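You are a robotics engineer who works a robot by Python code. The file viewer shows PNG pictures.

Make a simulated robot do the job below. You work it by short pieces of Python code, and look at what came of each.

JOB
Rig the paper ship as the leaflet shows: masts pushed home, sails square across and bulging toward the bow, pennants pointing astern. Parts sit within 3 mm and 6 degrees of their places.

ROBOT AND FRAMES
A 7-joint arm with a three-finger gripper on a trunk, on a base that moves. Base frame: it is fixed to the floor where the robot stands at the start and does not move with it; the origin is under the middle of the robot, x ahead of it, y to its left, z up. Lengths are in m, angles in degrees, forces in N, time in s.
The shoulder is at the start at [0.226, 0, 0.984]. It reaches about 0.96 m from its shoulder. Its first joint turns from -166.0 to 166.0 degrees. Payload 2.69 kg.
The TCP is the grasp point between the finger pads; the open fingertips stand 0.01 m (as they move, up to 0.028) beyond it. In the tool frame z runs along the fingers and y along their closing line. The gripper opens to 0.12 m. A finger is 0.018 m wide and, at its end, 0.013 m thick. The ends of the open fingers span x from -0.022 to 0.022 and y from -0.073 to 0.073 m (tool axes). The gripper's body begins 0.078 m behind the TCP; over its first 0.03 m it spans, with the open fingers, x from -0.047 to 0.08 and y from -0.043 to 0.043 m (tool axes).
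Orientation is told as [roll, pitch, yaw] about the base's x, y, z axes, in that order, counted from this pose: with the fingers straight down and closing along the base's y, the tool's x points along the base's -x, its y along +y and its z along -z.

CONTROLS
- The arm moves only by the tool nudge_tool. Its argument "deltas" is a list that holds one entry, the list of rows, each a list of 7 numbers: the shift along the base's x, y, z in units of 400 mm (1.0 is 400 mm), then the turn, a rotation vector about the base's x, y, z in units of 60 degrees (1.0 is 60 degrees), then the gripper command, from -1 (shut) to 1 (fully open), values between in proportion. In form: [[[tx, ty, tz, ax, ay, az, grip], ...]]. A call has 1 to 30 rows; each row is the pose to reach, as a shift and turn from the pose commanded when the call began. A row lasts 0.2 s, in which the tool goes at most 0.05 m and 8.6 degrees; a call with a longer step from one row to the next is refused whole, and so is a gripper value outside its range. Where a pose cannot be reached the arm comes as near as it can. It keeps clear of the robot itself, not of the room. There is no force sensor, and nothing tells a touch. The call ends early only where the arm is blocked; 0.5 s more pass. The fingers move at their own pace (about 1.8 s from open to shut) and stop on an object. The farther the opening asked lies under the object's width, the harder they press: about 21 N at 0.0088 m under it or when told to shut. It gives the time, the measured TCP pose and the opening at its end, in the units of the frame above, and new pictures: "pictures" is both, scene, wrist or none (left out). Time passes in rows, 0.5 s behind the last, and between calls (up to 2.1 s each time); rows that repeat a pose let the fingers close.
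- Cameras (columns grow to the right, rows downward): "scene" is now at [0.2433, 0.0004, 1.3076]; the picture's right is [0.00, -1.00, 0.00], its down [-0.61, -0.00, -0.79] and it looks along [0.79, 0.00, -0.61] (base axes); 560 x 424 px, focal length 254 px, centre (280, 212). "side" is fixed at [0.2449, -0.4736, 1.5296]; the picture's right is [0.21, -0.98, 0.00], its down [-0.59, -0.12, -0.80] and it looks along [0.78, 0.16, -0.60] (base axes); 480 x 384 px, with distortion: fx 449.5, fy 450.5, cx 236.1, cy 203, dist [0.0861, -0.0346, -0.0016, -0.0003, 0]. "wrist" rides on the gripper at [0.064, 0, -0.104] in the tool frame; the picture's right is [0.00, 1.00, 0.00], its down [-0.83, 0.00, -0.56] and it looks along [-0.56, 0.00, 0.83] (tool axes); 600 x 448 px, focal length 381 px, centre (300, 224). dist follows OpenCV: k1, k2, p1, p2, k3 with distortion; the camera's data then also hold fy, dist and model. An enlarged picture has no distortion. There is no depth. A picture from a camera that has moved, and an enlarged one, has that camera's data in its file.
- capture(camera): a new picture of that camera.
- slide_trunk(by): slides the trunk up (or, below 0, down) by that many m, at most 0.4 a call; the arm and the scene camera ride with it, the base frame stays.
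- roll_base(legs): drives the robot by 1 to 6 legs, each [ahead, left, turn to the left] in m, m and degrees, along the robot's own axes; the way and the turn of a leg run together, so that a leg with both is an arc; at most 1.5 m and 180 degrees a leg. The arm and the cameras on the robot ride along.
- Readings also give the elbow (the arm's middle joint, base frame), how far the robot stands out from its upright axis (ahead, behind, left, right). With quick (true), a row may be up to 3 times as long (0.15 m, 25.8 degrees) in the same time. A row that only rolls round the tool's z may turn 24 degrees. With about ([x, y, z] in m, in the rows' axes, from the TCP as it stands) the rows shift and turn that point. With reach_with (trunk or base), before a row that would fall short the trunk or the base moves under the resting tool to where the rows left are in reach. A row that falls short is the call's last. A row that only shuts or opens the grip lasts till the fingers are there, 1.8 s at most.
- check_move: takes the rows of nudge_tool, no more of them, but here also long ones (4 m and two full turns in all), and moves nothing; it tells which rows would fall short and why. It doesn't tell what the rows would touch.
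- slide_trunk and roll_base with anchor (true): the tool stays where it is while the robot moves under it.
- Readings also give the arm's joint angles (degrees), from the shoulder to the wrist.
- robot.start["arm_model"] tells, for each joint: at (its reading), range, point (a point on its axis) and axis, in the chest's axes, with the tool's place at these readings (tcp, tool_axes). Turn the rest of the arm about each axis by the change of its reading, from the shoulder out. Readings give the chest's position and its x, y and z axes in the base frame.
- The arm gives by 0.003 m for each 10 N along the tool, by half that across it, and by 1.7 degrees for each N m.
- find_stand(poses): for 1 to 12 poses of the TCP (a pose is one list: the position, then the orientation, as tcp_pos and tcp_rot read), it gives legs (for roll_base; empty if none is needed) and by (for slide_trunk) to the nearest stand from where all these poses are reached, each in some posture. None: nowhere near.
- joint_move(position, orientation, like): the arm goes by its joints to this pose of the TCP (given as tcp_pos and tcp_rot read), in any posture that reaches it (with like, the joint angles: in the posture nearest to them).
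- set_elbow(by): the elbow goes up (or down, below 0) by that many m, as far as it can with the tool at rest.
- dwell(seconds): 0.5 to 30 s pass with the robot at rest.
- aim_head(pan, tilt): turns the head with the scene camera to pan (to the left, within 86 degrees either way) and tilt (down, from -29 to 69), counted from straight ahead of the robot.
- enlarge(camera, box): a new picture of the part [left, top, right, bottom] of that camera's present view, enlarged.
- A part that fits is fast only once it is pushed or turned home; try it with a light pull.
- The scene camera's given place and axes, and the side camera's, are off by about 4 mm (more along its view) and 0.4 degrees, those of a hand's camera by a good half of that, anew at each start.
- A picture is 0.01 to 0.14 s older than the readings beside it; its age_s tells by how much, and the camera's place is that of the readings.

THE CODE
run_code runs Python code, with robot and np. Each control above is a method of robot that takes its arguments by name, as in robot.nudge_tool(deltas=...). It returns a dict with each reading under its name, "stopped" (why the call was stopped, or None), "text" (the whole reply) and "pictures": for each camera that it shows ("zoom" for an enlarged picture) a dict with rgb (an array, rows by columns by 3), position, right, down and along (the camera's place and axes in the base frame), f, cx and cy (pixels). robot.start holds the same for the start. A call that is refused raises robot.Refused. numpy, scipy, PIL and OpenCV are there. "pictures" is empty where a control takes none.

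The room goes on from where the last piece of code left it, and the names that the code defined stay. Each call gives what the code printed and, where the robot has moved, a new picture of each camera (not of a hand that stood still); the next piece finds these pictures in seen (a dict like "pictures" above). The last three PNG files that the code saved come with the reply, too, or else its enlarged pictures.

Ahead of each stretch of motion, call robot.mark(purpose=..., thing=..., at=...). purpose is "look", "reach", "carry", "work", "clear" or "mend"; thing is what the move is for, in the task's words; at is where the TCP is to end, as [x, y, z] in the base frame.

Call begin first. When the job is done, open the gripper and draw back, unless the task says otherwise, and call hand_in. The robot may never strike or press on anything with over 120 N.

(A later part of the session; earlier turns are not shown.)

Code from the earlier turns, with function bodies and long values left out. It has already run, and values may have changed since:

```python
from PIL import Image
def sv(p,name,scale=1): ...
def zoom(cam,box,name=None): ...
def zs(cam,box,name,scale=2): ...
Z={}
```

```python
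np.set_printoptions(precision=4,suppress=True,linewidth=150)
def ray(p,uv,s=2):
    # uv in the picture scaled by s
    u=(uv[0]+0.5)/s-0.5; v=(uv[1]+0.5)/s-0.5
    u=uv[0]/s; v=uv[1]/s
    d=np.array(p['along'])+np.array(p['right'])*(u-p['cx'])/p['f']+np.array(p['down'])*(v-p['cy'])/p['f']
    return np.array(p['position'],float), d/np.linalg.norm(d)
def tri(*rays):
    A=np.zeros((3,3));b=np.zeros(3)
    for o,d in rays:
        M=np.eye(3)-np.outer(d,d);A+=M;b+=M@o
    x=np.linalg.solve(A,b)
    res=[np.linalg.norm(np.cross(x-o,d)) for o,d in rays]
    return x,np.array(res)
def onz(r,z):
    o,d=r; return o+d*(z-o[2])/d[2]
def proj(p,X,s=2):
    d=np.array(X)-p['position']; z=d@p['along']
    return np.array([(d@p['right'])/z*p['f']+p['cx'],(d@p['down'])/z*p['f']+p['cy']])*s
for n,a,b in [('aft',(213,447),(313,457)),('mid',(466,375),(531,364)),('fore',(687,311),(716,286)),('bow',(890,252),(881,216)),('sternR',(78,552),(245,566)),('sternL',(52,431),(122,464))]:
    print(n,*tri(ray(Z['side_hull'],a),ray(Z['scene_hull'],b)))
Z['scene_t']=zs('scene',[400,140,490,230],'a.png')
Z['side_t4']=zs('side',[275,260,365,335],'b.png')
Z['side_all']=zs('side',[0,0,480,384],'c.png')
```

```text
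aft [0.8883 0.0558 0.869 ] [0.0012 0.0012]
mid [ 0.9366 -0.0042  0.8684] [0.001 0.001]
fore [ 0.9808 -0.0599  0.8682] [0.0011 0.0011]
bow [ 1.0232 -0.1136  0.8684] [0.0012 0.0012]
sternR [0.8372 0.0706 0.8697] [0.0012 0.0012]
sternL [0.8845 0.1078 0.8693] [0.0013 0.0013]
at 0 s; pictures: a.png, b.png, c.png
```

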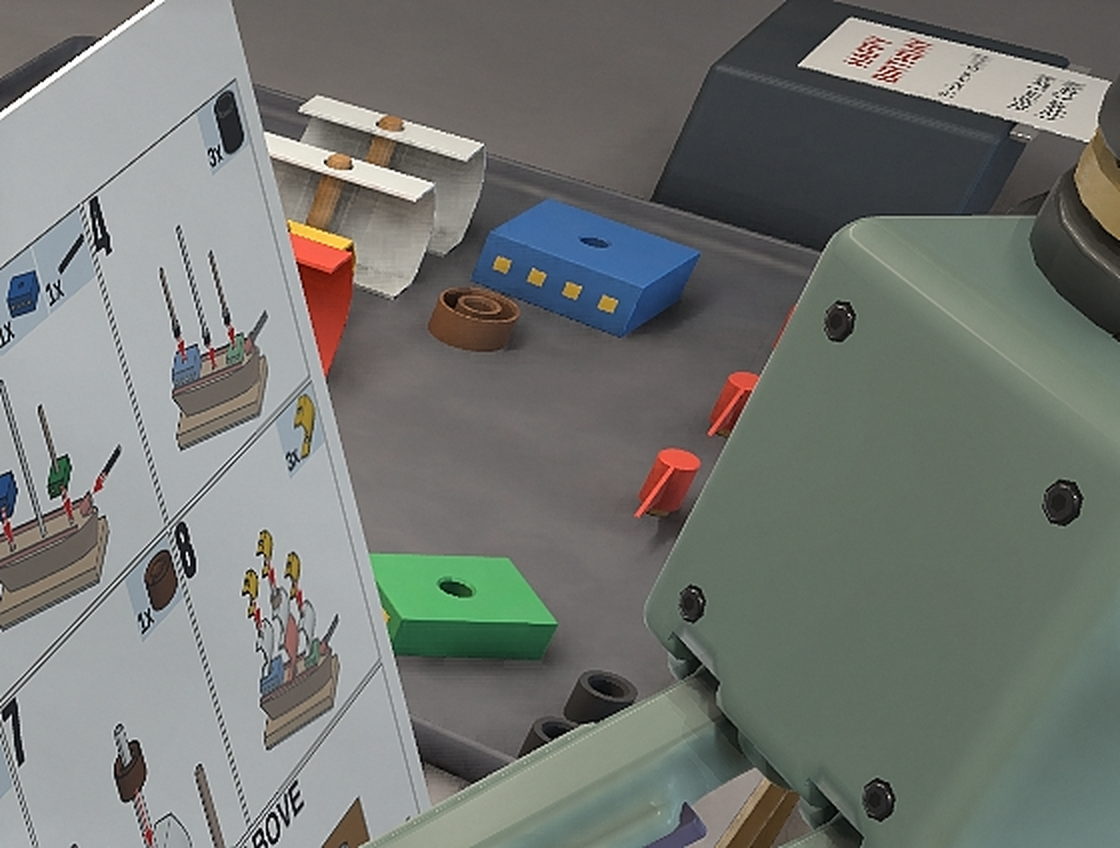

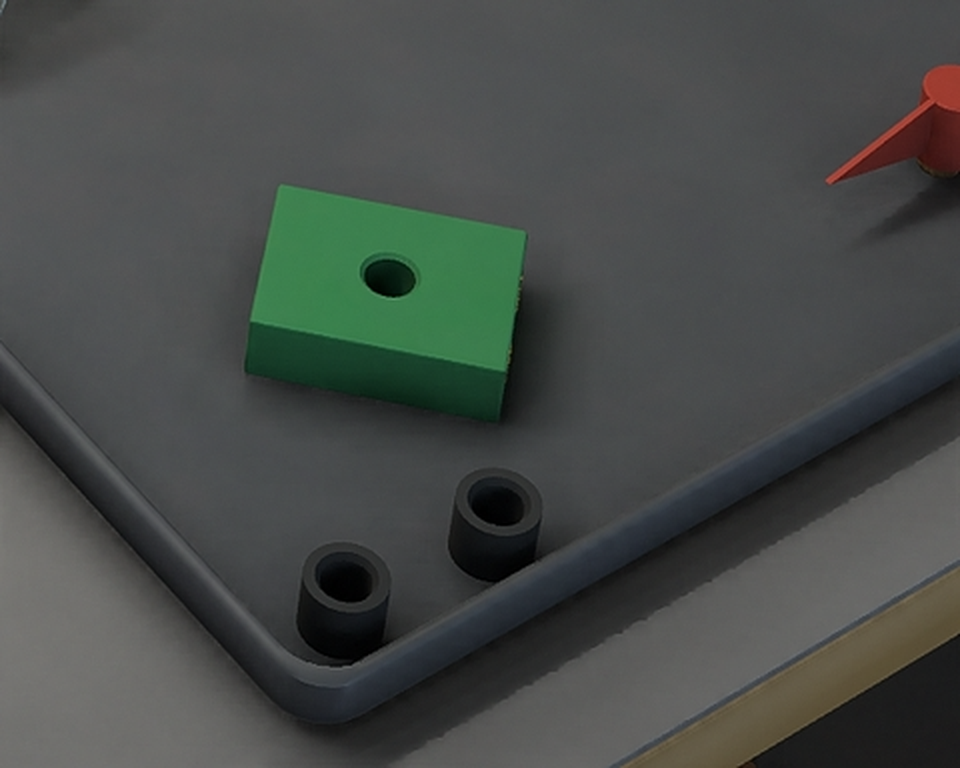

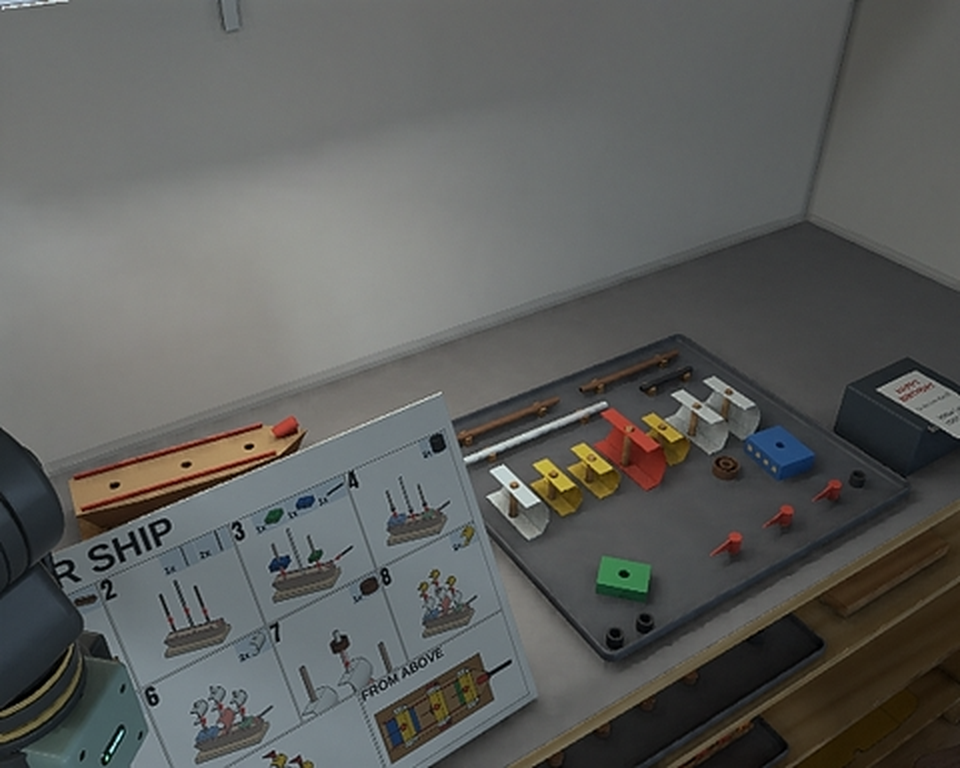

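```python
S=robot.start['pictures']
def T(n,k1,a,k2,b):
    x,r=tri(ray(Z[k1],a),ray(Z[k2],b)); print(n,x,r); return x
T('blue','side_t3',(475,201),'scene_t',(594,241))
T('blue bottom','side_t3',(466,354),'scene_t',(622,335))
T('blue top','side_t3',(481,291),'scene_t',(636,291))
T('green','side_t4',(390,275),'scene_t',(456,586))
T('green bot','side_t4',(500,421),'scene_t',(542,659))
T('nest','side_t3',(241,281),'scene_t',(478,304))
T('pen','side_t3',(281,597),'scene_t',(678,461))
T('bead','side_t4',(498,499),'scene_t',(607,686))
T('wsail','side_t2',(538,346),'scene_t',(339,160))
T('wsail','side_t2',(665,291),'scene_t',(390,122))
Z['scene_all']=zs('scene',[0,0,560,424],'a.png')
Z['wrist_all']=zs('wrist',[0,0,600,448],'b.png')
Z['side_card']=zs('side',[400,165,480,245],'c.png')
```

```text
blue [ 1.1494 -0.6602  0.8368] [0.0005 0.0005]
blue bottom [ 1.1095 -0.6598  0.8149] [0.0006 0.0006]
blue top [ 1.1145 -0.6606  0.8329] [0.001 0.001]
green [ 0.9115 -0.493   0.8293] [0.0002 0.0002]
green bot [ 0.8909 -0.5179  0.814 ] [0.0004 0.0004]
nest [ 1.1135 -0.5982  0.8269] [0.0006 0.0006]
pen [ 0.9827 -0.6049  0.8351] [0.0007 0.0007]
bead [ 0.8591 -0.5178  0.8274] [0.0004 0.0004]
wsail [ 1.1784 -0.5585  0.8596] [0.0007 0.0007]
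wsail [ 1.2169 -0.5975  0.8591] [0.0007 0.0007]
at 0 s; pictures: a.png, b.png, c.png
```

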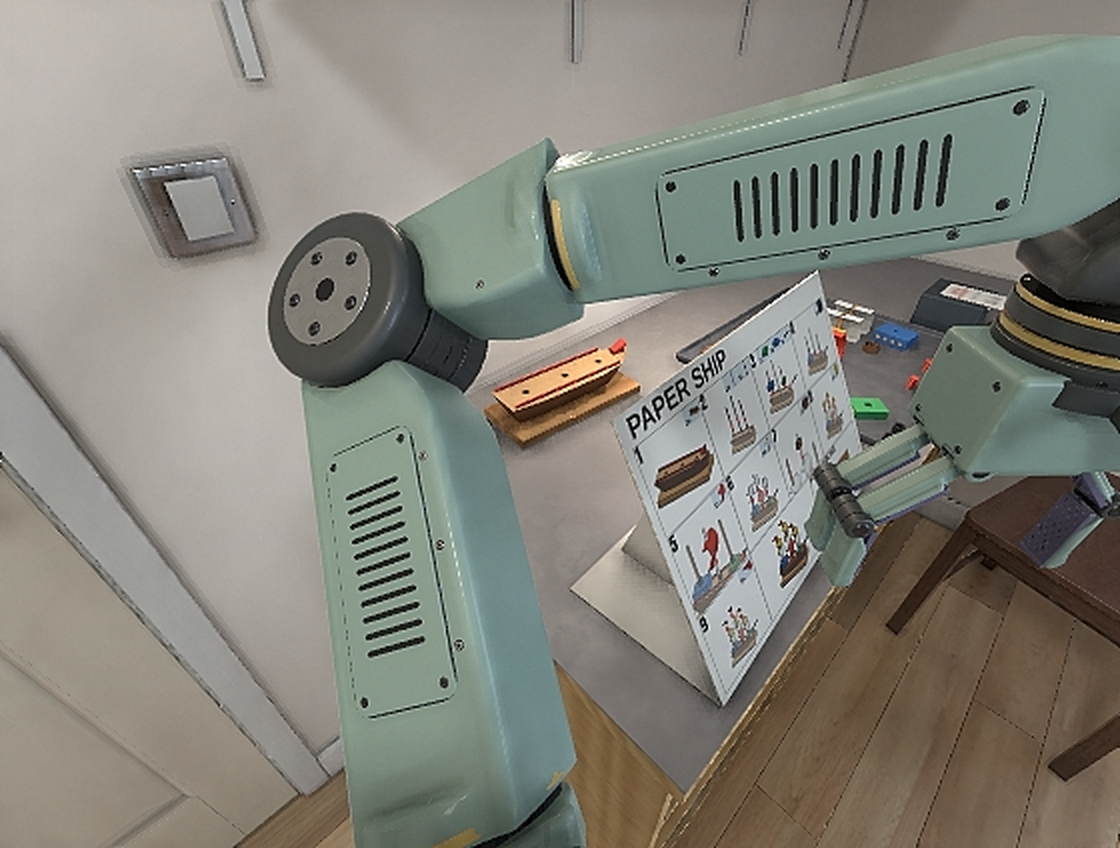

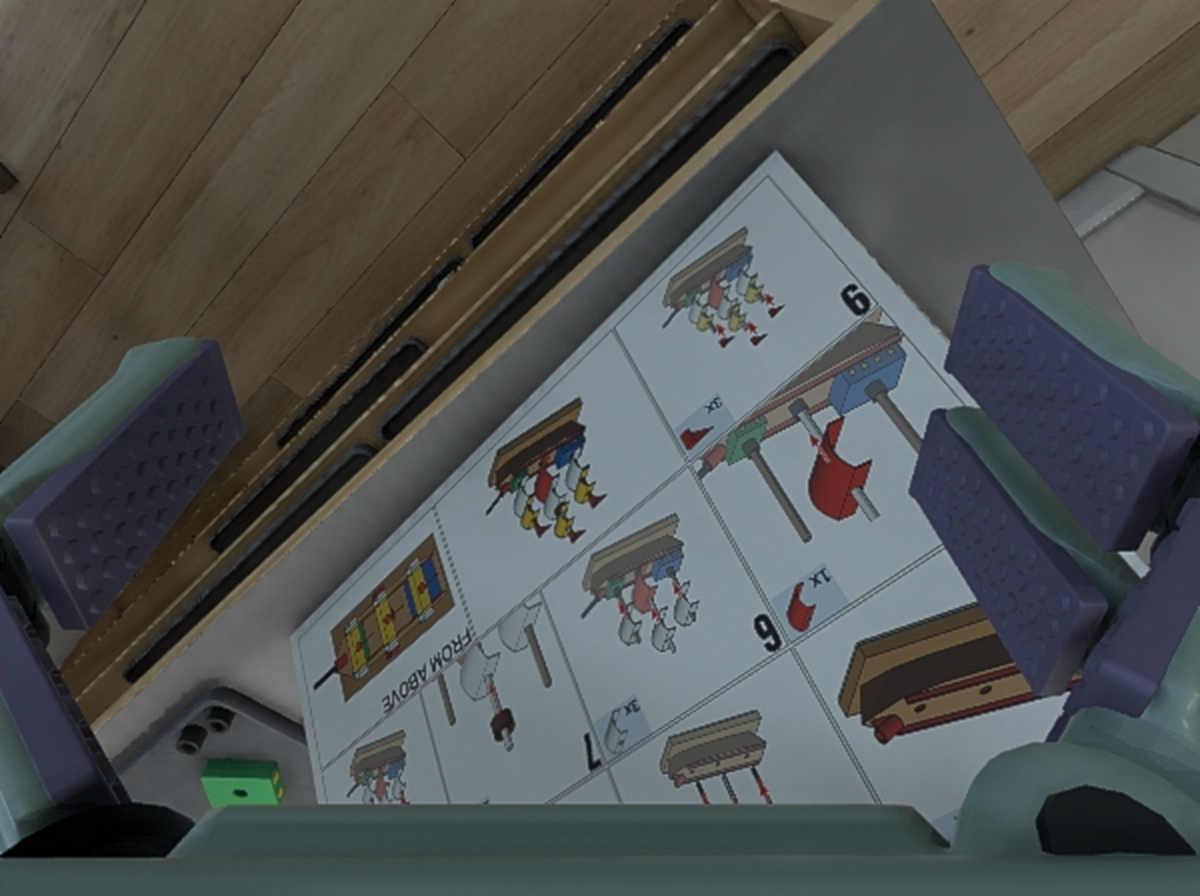

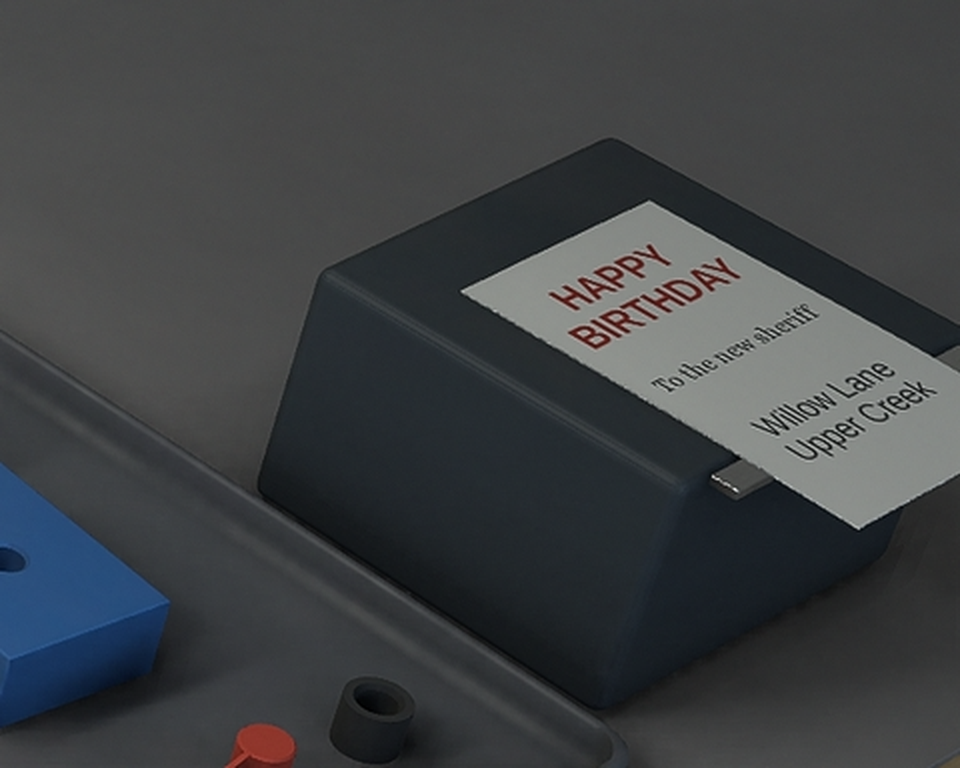

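```python
lt_r=T('leaf top right','side_all',(441,393),'scene_all',(819,271))
lb_r=T('leaf bot right','side_all',(537,697),'wrist_all',(290,636))
lb_l=T('leaf bot left','scene_all',(723,705),'wrist_all',(777,151))
tc=T('table corner','scene_all',(684,793),'wrist_all',(908,-25))
zt=0.811
def O(n,k,uv,z):
    x=onz(ray(Z[k],uv),z); print(n,x); return x
for uv in [(684,793),(835,588),(556,662),(570,589),(480,378),(660,300),(905,258)]: O('tab scene '+str(uv),'scene_all',uv,zt)
for uv in [(480,765),(960,500),(806,220),(70,468),(608,660),(908,487),(678,336)]: O('tab side '+str(uv),'side_all',uv,zt)
O('tray corner','scene_all',(678,357),0.82)
for uv in [(892,630),(1055,778),(330,775)]: O('floor '+str(uv),'scene_all',uv,0)
for uv in [(968,515),(1120,625),(1030,480)]: O('seat '+str(uv),'scene_all',uv,0.45)
# leaflet top left by plane
n=np.cross(lb_r-lb_l,lt_r-lb_r); o,d=ray(Z['scene_all'],(616,415)); lt_l=o+d*((lb_l-o)@n)/(d@n); print('leaf top left',lt_l)
```

```text
leaf top right [ 0.8579 -0.3178  1.0704] [0.0001 0.0001]
leaf bot right [ 0.758  -0.4266  0.8136] [0.0003 0.0003]
leaf bot left [ 0.4572 -0.1502  0.8108] [0.0005 0.0005]
table corner [ 0.3924 -0.1036  0.7968] [0.0008 0.0008]
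tab scene (684, 793) [ 0.3875 -0.1011  0.811 ]
tab scene (835, 588) [ 0.5824 -0.3074  0.811 ]
tab scene (556, 662) [0.4966 0.0054 0.811 ]
tab scene (570, 589) [ 0.58   -0.0095  0.811 ]
tab scene (480, 378) [1.0156 0.1473 0.811 ]
tab scene (660, 300) [ 1.3497 -0.2268  0.811 ]
tab scene (905, 258) [ 1.6251 -0.9388  0.811 ]
tab side (480, 765) [ 0.6816 -0.3888  0.811 ]
tab side (960, 500) [ 1.123  -0.8643  0.811 ]
tab side (806, 220) [ 1.8559 -0.7506  0.811 ]
tab side (70, 468) [0.9635 0.1715 0.811 ]
tab side (608, 660) [ 0.8145 -0.4868  0.811 ]
tab side (908, 487) [ 1.1344 -0.8093  0.811 ]
tab side (678, 336) [ 1.4135 -0.5358  0.811 ]
tray corner [ 1.0757 -0.2181  0.82  ]
floor (892, 630) [ 1.0036 -0.9106  0.    ]
floor (1055, 778) [ 0.6541 -1.0918  0.    ]
floor (330, 775) [0.6535 0.5123 0.    ]
seat (968, 515) [ 1.0181 -0.9073  0.45  ]
seat (1120, 625) [ 0.7533 -1.0172  0.45  ]
seat (1030, 480) [ 1.1304 -1.1265  0.45  ]
leaf top left [ 0.5598 -0.0419  1.0703]
at 0 s; pictures: none, as the robot has not moved
```

```python
U=np.array([np.cos(np.radians(-46)),np.sin(np.radians(-46)),0]);V=np.array([-U[1],U[0],0]);O0=np.array([0.39,-0.10,0]);EZ=np.array([0,0,1.])
def uv(x): x=np.array(x); return np.array([(x-O0)@U,(x-O0)@V,x[2]])
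def W(u,v,z): return O0+u*U+v*V+z*EZ
def L(n,k,a,b,z):
    A=onz(ray(Z[k],a),z);B=onz(ray(Z[k],b),z);d=B-A
    print(n,uv(A),uv(B),'len',round(np.linalg.norm(d),4),'ang',round(np.degrees(np.arctan2(d[1],d[0])),1))
L('white','side_t1',(90,360),(700,113),0.826)
L('brown2','side_t2',(82,287),(464,139),0.826)
L('black','side_t2',(319,281),(517,203),0.826)
L('wsail w','side_t1',(198,397),(357,556),0.858)
L('wsail flange','side_t1',(357,556),(416,528),0.858)
L('ysail w','side_t1',(386,371),(510,488),0.846)
L('ysail flange','side_t1',(510,488),(566,462),0.846)
L('rsail w','side_t1',(676,152),(881,316),0.87)
L('rsail flange','side_t1',(881,316),(934,291),0.87)
L('blue l','side_t3',(331,163),(481,291),0.835)
L('blue w','side_t3',(481,291),(627,241),0.835)
L('green l','side_t4',(252,322),(506,373),0.829)
L('green w','side_t4',(506,373),(527,231),0.829)
L('bead','side_t4',(454,499),(543,499),0.827)
L('bead in','side_t4',(468,499),(530,499),0.827)
L('nest','side_t3',(188,281),(298,285),0.827)
L('pen','side_t3',(254,597),(309,597),0.835)
L('hole','side_hull',(446,375),(486,375),0.868)
L('rails','side_hull',(72,430),(97,541),0.868)
def height(k,top,bot,zb):
    B=onz(ray(Z[k],bot),zb); o,d=ray(Z[k],top); t=((B-o)[:2]@d[:2])/(d[:2]@d[:2]); return (o+t*d)[2]-zb
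print('h white',height('side_t1',(357,556),(363,695),0.815),'yellow',height('side_t1',(510,488),(513,592),0.815),'red',height('side_t1',(881,316),(873,483),0.815))
print('h blue',height('side_t3',(481,291),(466,354),0.815),'green',height('side_t4',(506,373),(500,421),0.815))
def onv(r,v):
    o,d=r; return o+d*(v-(o-O0)@V)/(d@V)
print('rail',uv(onv(ray(Z['side_all'],(232,30)),0.6)),uv(onv(ray(Z['scene_all'],(255,80)),0.6)),uv(onv(ray(Z['scene_all'],(576,62)),0.6)),uv(onv(ray(Z['scene_all'],(576,0)),0.6)))
for n,x in [('lt_r',lt_r),('lt_l',lt_l),('lb_r',lb_r),('lb_l',lb_l)]: print(n,uv(x))
print(uv([0,0,0]))
Z['scene_chair']=zs('scene',[420,220,560,424],'a.png')
zs('side',[0,0,160,128],'b.png');zs('scene',[80,0,460,100],'c.png')
```

```text
white [0.6019 0.3436 0.826 ] [0.8164 0.3435 0.826 ] len 0.2145 ang -46.0
brown2 [0.8082 0.3854 0.826 ] [0.9769 0.3847 0.826 ] len 0.1687 ang -46.2
black [0.8772 0.346  0.826 ] [0.965  0.3451 0.826 ] len 0.0878 ang -46.6
wsail w [0.5981 0.2838 0.858 ] [0.5987 0.2124 0.858 ] len 0.0715 ang -135.5
wsail flange [0.5987 0.2124 0.858 ] [0.617  0.2129 0.858 ] len 0.0183 ang -44.4
ysail w [0.6541 0.2776 0.846 ] [0.6544 0.2226 0.846 ] len 0.0549 ang -135.7
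ysail flange [0.6544 0.2226 0.846 ] [0.6727 0.223  0.846 ] len 0.0183 ang -45.0
rsail w [0.7588 0.2886 0.87  ] [0.7597 0.2041 0.87  ] len 0.0845 ang -135.4
rsail flange [0.7597 0.2041 0.87  ] [0.7785 0.2046 0.87  ] len 0.0187 ang -44.6
blue l [0.9116 0.1925 0.835 ] [0.9053 0.1314 0.835 ] len 0.0615 ang -141.9
blue w [0.9053 0.1314 0.835 ] [0.9551 0.1249 0.835 ] len 0.0503 ang -53.5
green l [0.6137 0.1074 0.829 ] [0.6479 0.0702 0.829 ] len 0.0506 ang -93.5
green w [0.6479 0.0702 0.829 ] [0.6767 0.097  0.829 ] len 0.0394 ang -3.0
bead [0.6197 0.0524 0.827 ] [0.6343 0.0432 0.827 ] len 0.0172 ang -78.2
bead in [0.622  0.0509 0.827 ] [0.6321 0.0446 0.827 ] len 0.012 ang -78.2
nest [0.8491 0.1827 0.827 ] [0.8734 0.1655 0.827 ] len 0.0297 ang -81.4
pen [0.7699 0.08   0.835 ] [0.7814 0.0728 0.835 ] len 0.0135 ang -78.2
hole [0.3058 0.4652 0.868 ] [0.3165 0.4585 0.868 ] len 0.0126 ang -78.2
rails [0.1995 0.5011 0.868 ] [0.1941 0.4459 0.868 ] len 0.0555 ang -141.7
h white 0.04773662021624092 yellow 0.03612526126727755 red 0.0575520073543736
h blue 0.02235263943173116 green 0.014000607622580596
rail [0.4822 0.6    1.2764] [0.024  0.6    1.2678] [0.4671 0.6    1.269 ] [0.4652 0.6    1.3379]
lt_r [0.4817 0.1853 1.0704]
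lt_l [0.0762 0.1625 1.0703]
lb_r [0.4905 0.0378 0.8136]
lb_l [0.0828 0.0135 0.8108]
[-0.3429 -0.2111  0.    ]
at 0 s; pictures: a.png, b.png, c.png
```

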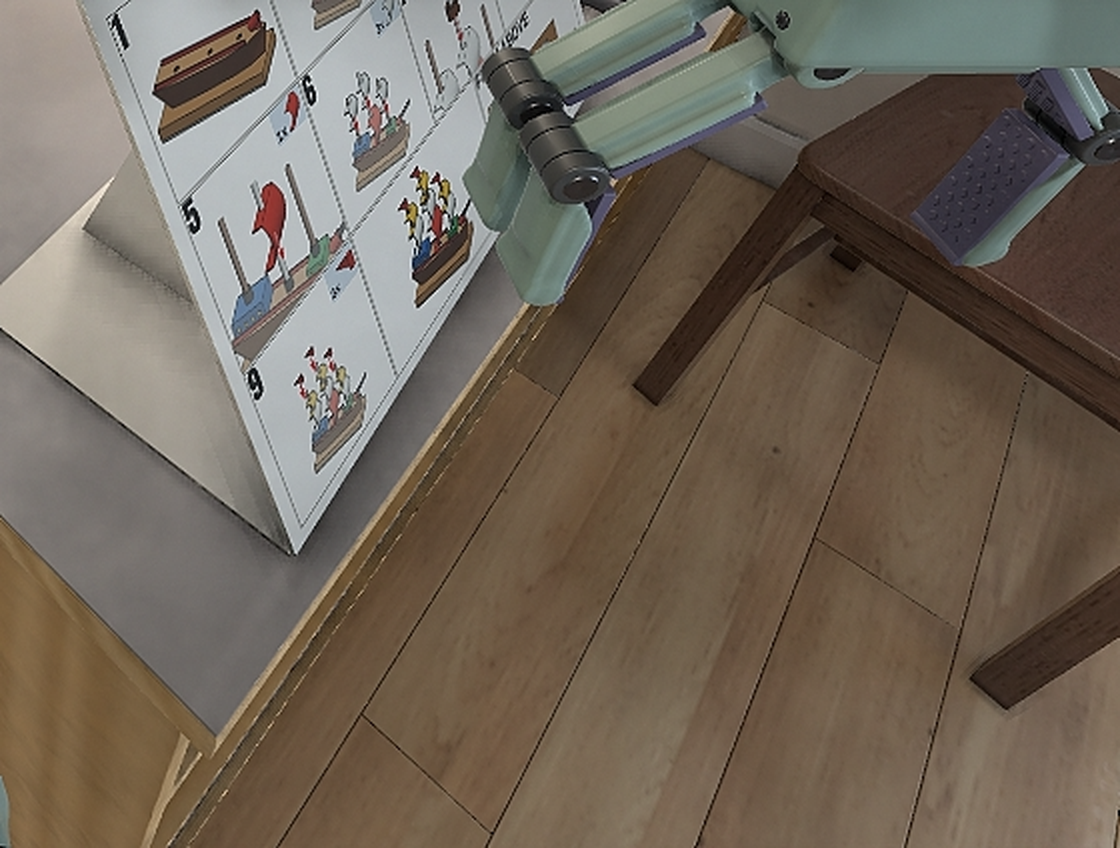

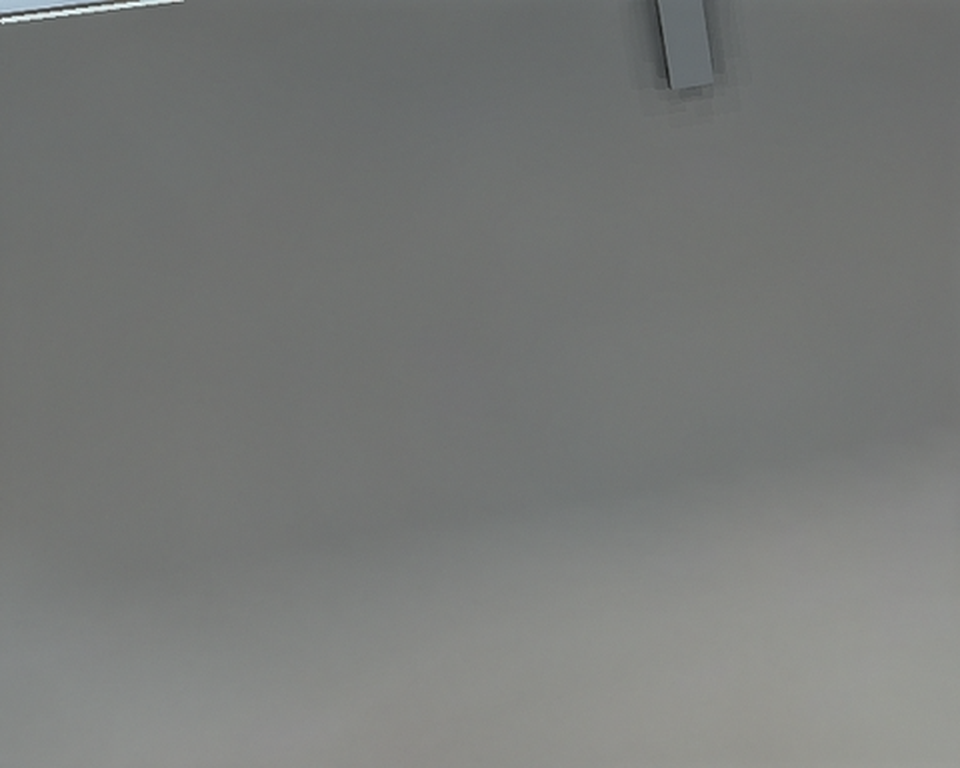

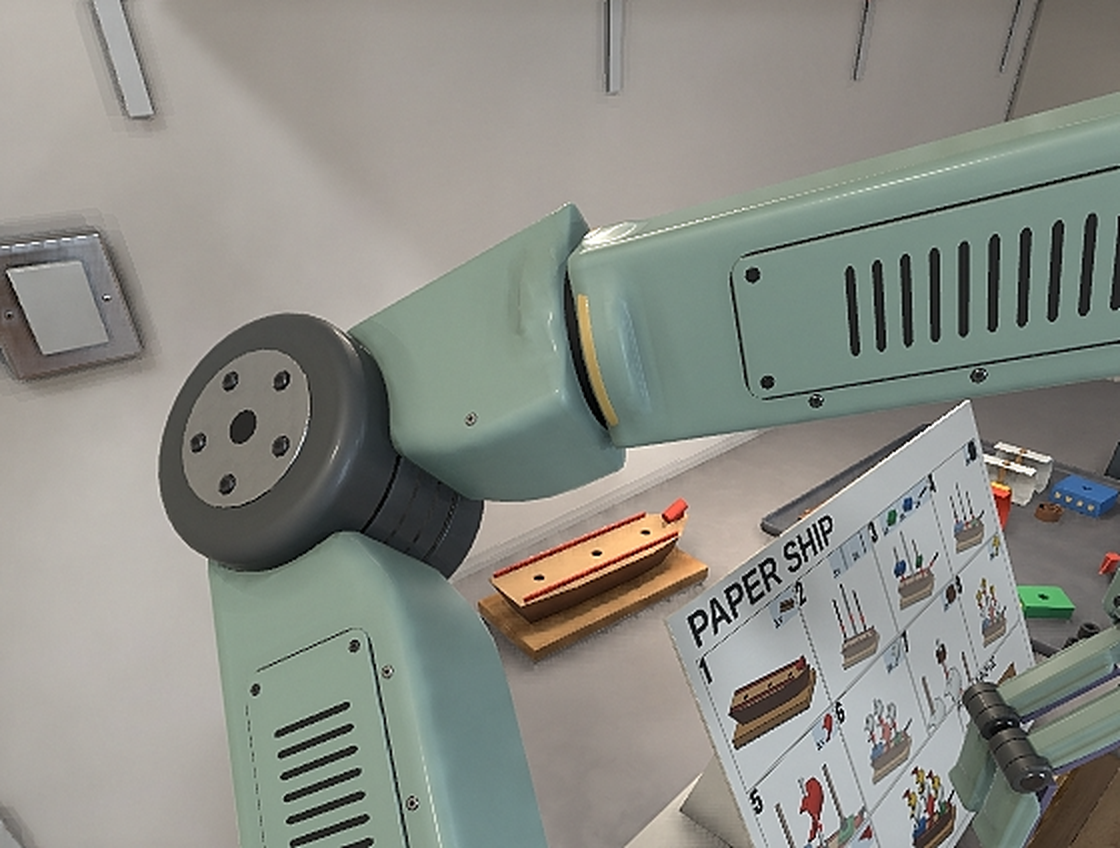

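```python
from scipy.spatial.transform import Rotation as Rot
from scipy.optimize import least_squares
AM=robot.start['arm_model']
q0=np.array(AM['at']);PT=np.array(AM['point']);AX=np.array(AM['axis']);AX/=np.linalg.norm(AX,axis=1)[:,None];RG=np.array(AM['range'])
TA0=np.array(AM['tool_axes']).T
RD=np.diag([-1.,1,-1])
def rodr(a,t):
    K=np.array([[0,-a[2],a[1]],[a[2],0,-a[0]],[-a[1],a[0],0]]);return np.eye(3)+np.sin(t)*K+(1-np.cos(t))*K@K
def fk(q):
    R=np.eye(3);t=np.zeros(3);pts=[];axs=[]
    for i in range(7):
        pts.append(R@PT[i]+t);axs.append(R@AX[i])
        Ri=rodr(AX[i],np.radians(q[i]-q0[i]))
        t=t+R@(PT[i]-Ri@PT[i]);R=R@Ri
    return R@np.array(AM['tcp'])+t,R@TA0,np.array(pts),np.array(axs)
def rot2R(rpy): return Rot.from_euler('xyz',rpy,degrees=True).as_matrix()@RD
def R2rot(R): return Rot.from_matrix(R@RD.T).as_euler('xyz',degrees=True)
def Rz(d): return rodr(EZ,np.radians(d))
def chest(b,zc):
    Rc=Rz(b[2]);return np.array([b[0],b[1],zc])+Rc@np.array([0.1256,0,0]),Rc
def ik(P,R,ch,qi,w=0.0005):
    c,Rc=ch;Pl=Rc.T@(P-c);Rl=Rc.T@R
    def f(q):
        p,r,_,_=fk(q);return np.r_[(p-Pl)*100,Rot.from_matrix(r@Rl.T).as_rotvec()*20,(q-qi)*w]
    s=least_squares(f,np.clip(qi,RG[:,0]+.01,RG[:,1]-.01),bounds=(RG[:,0],RG[:,1]))
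    p,r,pts,_=fk(s.x)
    return s.x,np.linalg.norm(s.fun[:6]),(Rc@pts.T).T+c
def toolR(z,x):
    z=np.array(z,float);z/=np.linalg.norm(z);x=np.array(x,float);x=x-z*(x@z);x/=np.linalg.norm(x)
    return np.c_[x,np.cross(z,x),z]
print(fk(np.array([0,90,0,0,0,0,0.]))[:3])
def segd(p,a,b):
    t=np.clip((p-a)@(b-a)/((b-a)@(b-a)),0,1);return np.linalg.norm(p-a-t*(b-a))
LP=[lt_l+(lt_r-lt_l)*t for t in np.linspace(0,1,21)]+[lt_r+(lb_r-lt_r)*t for t in np.linspace(0,1,15)]
def leafd(pts,P):
    return min(min(segd(p,pts[1],pts[3]),segd(p,pts[3],pts[5]),segd(p,pts[5],P)) for p in LP)
b=np.r_[W(0.55,-0.40,0)[:2],44];ch=chest(b,1.03)
print(b)
az=lambda d:U*np.cos(np.radians(d))+V*np.sin(np.radians(d))
poses={'mast pick':(W(.72,.345,.845),toolR(-EZ,-U)),'mast pick2':(W(.88,.385,.845),toolR(-EZ,-U)),
'aft ins':(W(.234,.467,.95),toolR(az(150),EZ)),'fore ins':(W(.38,.453,.95),toolR(az(150),EZ)),
'bead':(W(.6,.05,.845),toolR(-EZ,-V)),'sail':(W(.76,.25,.88),toolR(-EZ,-U)),'main top':(W(.31,.46,1.13),toolR(-EZ,-U)),'aft low':(W(.234,.467,.94),toolR(-EZ,-U))}
for n,(P,R) in poses.items():
    for qi in [q0,q0*np.array([-1,1,-1,1,-1,1,-1])]:
        q,e,pts=ik(P,R,ch,qi)
        print(n,np.round(q),round(e,3),'elbow',uv(pts[3]),'leaf',round(leafd(pts,P),3))
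```

```text
(array([ 1.0555, -0.0001, -0.0001]), array([[-0., -0.,  1.],
       [-0.,  1.,  0.],
       [-1., -0., -0.]]), array([[ 0.1   ,  0.    ,  0.1   ],
       [ 0.1   ,  0.    ,  0.    ],
       [ 0.208 , -0.    , -0.    ],
       [ 0.4601,  0.    ,  0.0352],
       [ 0.5753, -0.    ,  0.    ],
       [ 0.8201, -0.0001, -0.    ],
       [ 0.8901, -0.0001, -0.    ]]))
[ 0.4843 -0.7735 44.    ]
mast pick [-29. 111. 101. 110.  90.  73. 172.] 8.747 elbow [0.4146 0.1369 1.1552] leaf 0.065
mast pick [ 65.  99. -91.  92. -81.  88. -62.] 0.0 elbow [0.8562 0.0099 1.0861] leaf 0.281
mast pick2 [ -8. 105. 101.  88.  90.  75. 172.] 8.872 elbow [0.5362 0.1762 1.1183] leaf 0.073
mast pick2 [ 62.  97. -92.  63. -83.  91. -89.] 0.0 elbow [0.8493 0.0247 1.0704] leaf 0.288
aft ins [-45. 124. 147. 106. 164.  80. 172.] 15.314 elbow [0.3398 0.061  1.2068] leaf 0.014
aft ins [  25.   47.  -54.   94. -104.   33.  -29.] 0.0 elbow [0.6402 0.0897 0.7998] leaf 0.133
fore ins [-25. 124. 147. 112. 139. 100. 172.] 14.762 elbow [0.435  0.1195 1.2068] leaf 0.015
fore ins [ 54.  65. -81. 100. -56.  22. -55.] 0.0 elbow [0.795  0.0488 0.885 ] leaf 0.204
bead [-56.  73.  72. 147.  79. 115.  88.] 2.422 elbow [0.2807 0.0472 0.9338] leaf 0.076
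bead [  81.   73.  -72.  147.  -79.  115. -114.] 2.415 elbow [ 0.8879 -0.0881  0.9336] leaf 0.111
sail [-25.  89.  77. 113.  90. 104. 172.] 4.681 elbow [0.4263 0.1656 1.0329] leaf 0.006
sail [ 81. 101. -85. 108. -78.  91. -63.] 0.0 elbow [ 0.8936 -0.0858  1.1005] leaf 0.286
main top [-79. 124.  92. 111. 121.  42. 172.] 25.886 elbow [ 0.263  -0.083   1.2304] leaf 0.106
main top [-14. 117. -92.  11. -83. 112. -63.] 2.259 elbow [0.4359 0.1273 1.1938] leaf 0.135
aft low [-55. 124. 147.  62. 164. -56. 136.] 14.603 elbow [0.3021 0.021  1.2068] leaf 0.084
aft low [-21. 102. -95.  11. -83. 100. -58.] 0.399 elbow [0.3934 0.1436 1.1024] leaf 0.039
at 0 s; pictures: none, as the robot has not moved
```

```python
robot.mark(purpose='look',thing='shelf above the ship',at=[0.4463,-0.2265,1.0546])
r=robot.aim_head(pan=0,tilt=0)
Z['up']=zs('scene',[0,0,560,424],'a.png')
print(r['text'])
```

```text
clock: 1.4
tcp_pos: [0.4463, -0.2265, 1.0546]
tcp_rot: [0.0, 0.0, 0.0]
width: 0.12
joint angles: [-25.6, 117.8, 53.3, 116.4, 47.4, 105.5, 73.7]
elbow: [0.5137, 0.1079, 1.1688]
trunk travel left (down, up): [-0.561, 0.052]
robot x, y, heading: [-0.0013, -0.0017, 0.0]
stands out: [0.591, 0.306, 0.306, 0.308]
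chest position: [0.1256, 0.0002, 0.9835]
chest axes: [[1.0, 0.0, 0.0], [0.0, 1.0, 0.0], [0.0, 0.0, 1.0]]
head pan, tilt: [0.1, 0.1]
at 1 s; pictures: scene, wrist, side, a.png
```

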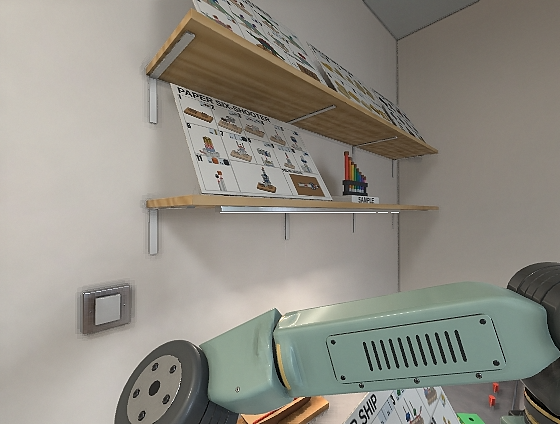

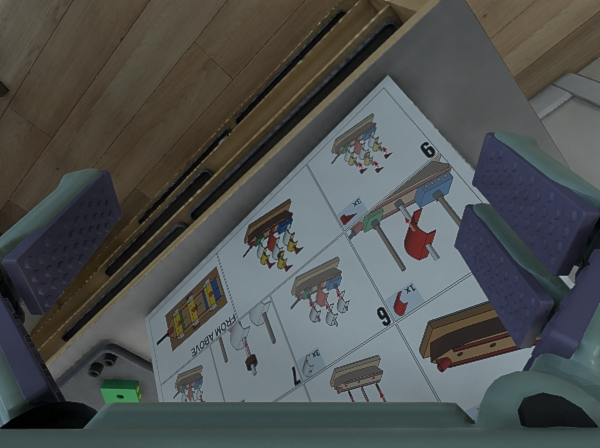

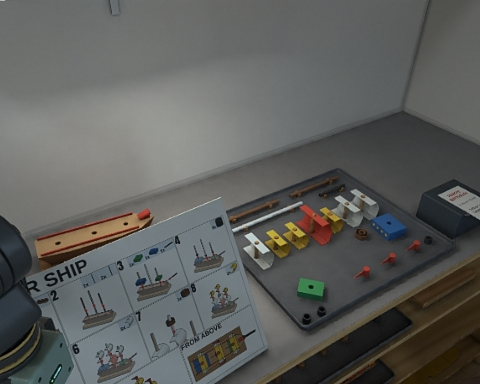

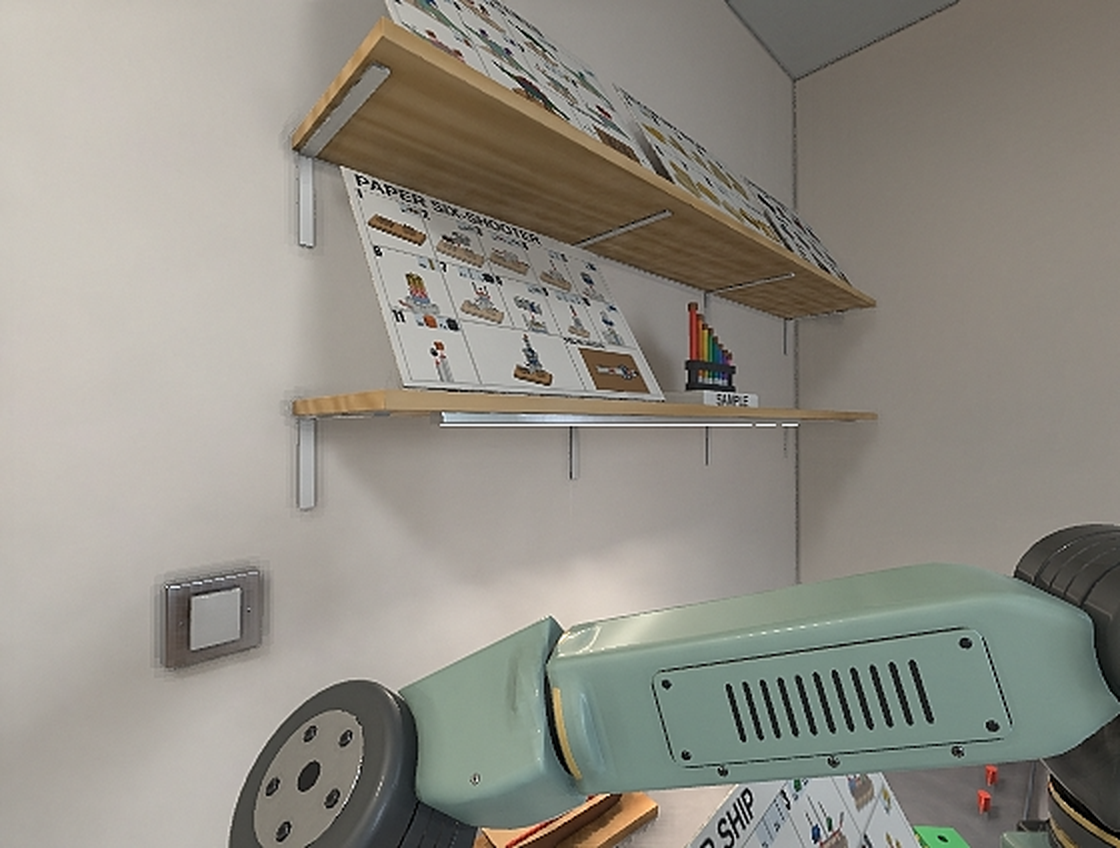

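```python
p=Z['up'];print(p['position'],p['along'])
a=onv(ray(p,(294,150)),0.6);print('upper shelf back',uv(a))
b_=onv(ray(p,(294,415)),0.6);print('lower shelf back',uv(b_))
f=onz(ray(p,(380,36)),a[2]);print('front',uv(f))
vf=uv(f)[1]
print('lower front',uv(onv(ray(p,(384,410)),vf)))
print('bracket',uv(onv(ray(p,(306,508)),0.6)))
for vv in [vf+0.01,vf+0.03,vf+0.06,vf+0.1]:
    print(vv,uv(onv(ray(p,(441,426)),vv)),uv(onv(ray(Z['side_all'],(30,6)),vv)))
Z['up2']=zs('scene',[135,180,305,260],'a.png')
```

```text
[0.2473 0.0002 1.3687] [ 1.      0.0017 -0.0015]
upper shelf back [0.0141 0.6    1.6825]
lower shelf back [0.0138 0.6    1.3782]
front [0.0098 0.3654 1.6825]
lower front [0.013  0.3654 1.3795]
bracket [0.0267 0.6    1.2698]
0.3754087267811607 [0.0716 0.3754 1.3662] [0.2675 0.3754 1.3709]
0.3954087267811607 [0.0835 0.3954 1.3661] [0.2702 0.3954 1.3666]
0.4254087267811607 [0.1014 0.4254 1.3659] [0.2742 0.4254 1.3601]
0.46540872678116074 [0.1252 0.4654 1.3656] [0.2796 0.4654 1.3515]
at 1 s; pictures: a.png
```

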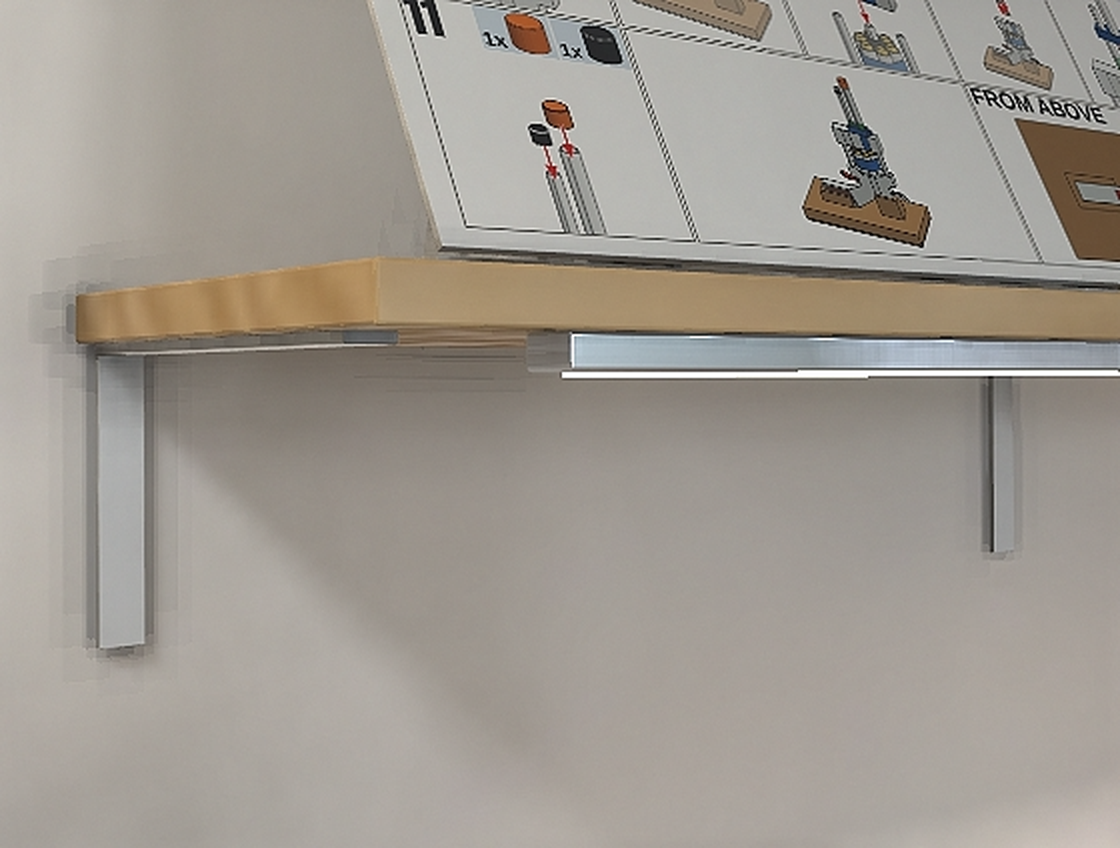

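```python
robot.mark(purpose='look',thing='floor on the way to the tray',at=[0.4463,-0.2265,1.0546])
r=robot.aim_head(pan=-72,tilt=45)
Z['floor']=zoom('scene',[0,0,560,424])
import cv2
def draw(p,name,pts=(),lines=(),s=2,col=(255,0,255)):
    im=np.array(Image.fromarray(p['rgb'].astype('uint8')).resize((p['rgb'].shape[1]*s,p['rgb'].shape[0]*s),Image.LANCZOS))
    for X in pts:
        a=proj(p,X,s)-0.5;cv2.drawMarker(im,(int(round(a[0])),int(round(a[1]))),col,cv2.MARKER_CROSS,12,1)
    for Ls in lines:
        Ls=[X for X in Ls if (np.array(X)-p['position'])@p['along']>0.01]
        if len(Ls)>1:
            a=np.array([proj(p,X,s)-0.5 for X in Ls]);cv2.polylines(im,[np.round(a*16).astype(np.int32)],False,col,1,cv2.LINE_AA,4)
    Image.fromarray(im).save(name)
def circ(C,r,n=EZ,N=48):
    n=np.array(n,float);a=np.cross(n,[1,0,0.3]);a/=np.linalg.norm(a);b=np.cross(n,a)
    return [np.array(C)+r*(a*np.cos(t)+b*np.sin(t)) for t in np.linspace(0,2*np.pi,N+1)]
draw(Z['floor'],'a.png',lines=[circ(W(0.52,-0.34,0),0.31),circ(W(-0.2,-0.40,0),0.31),circ(W(0.15,-0.40,0),0.31)])
```

```text
at 3 s; pictures: scene, wrist, side, a.png
```

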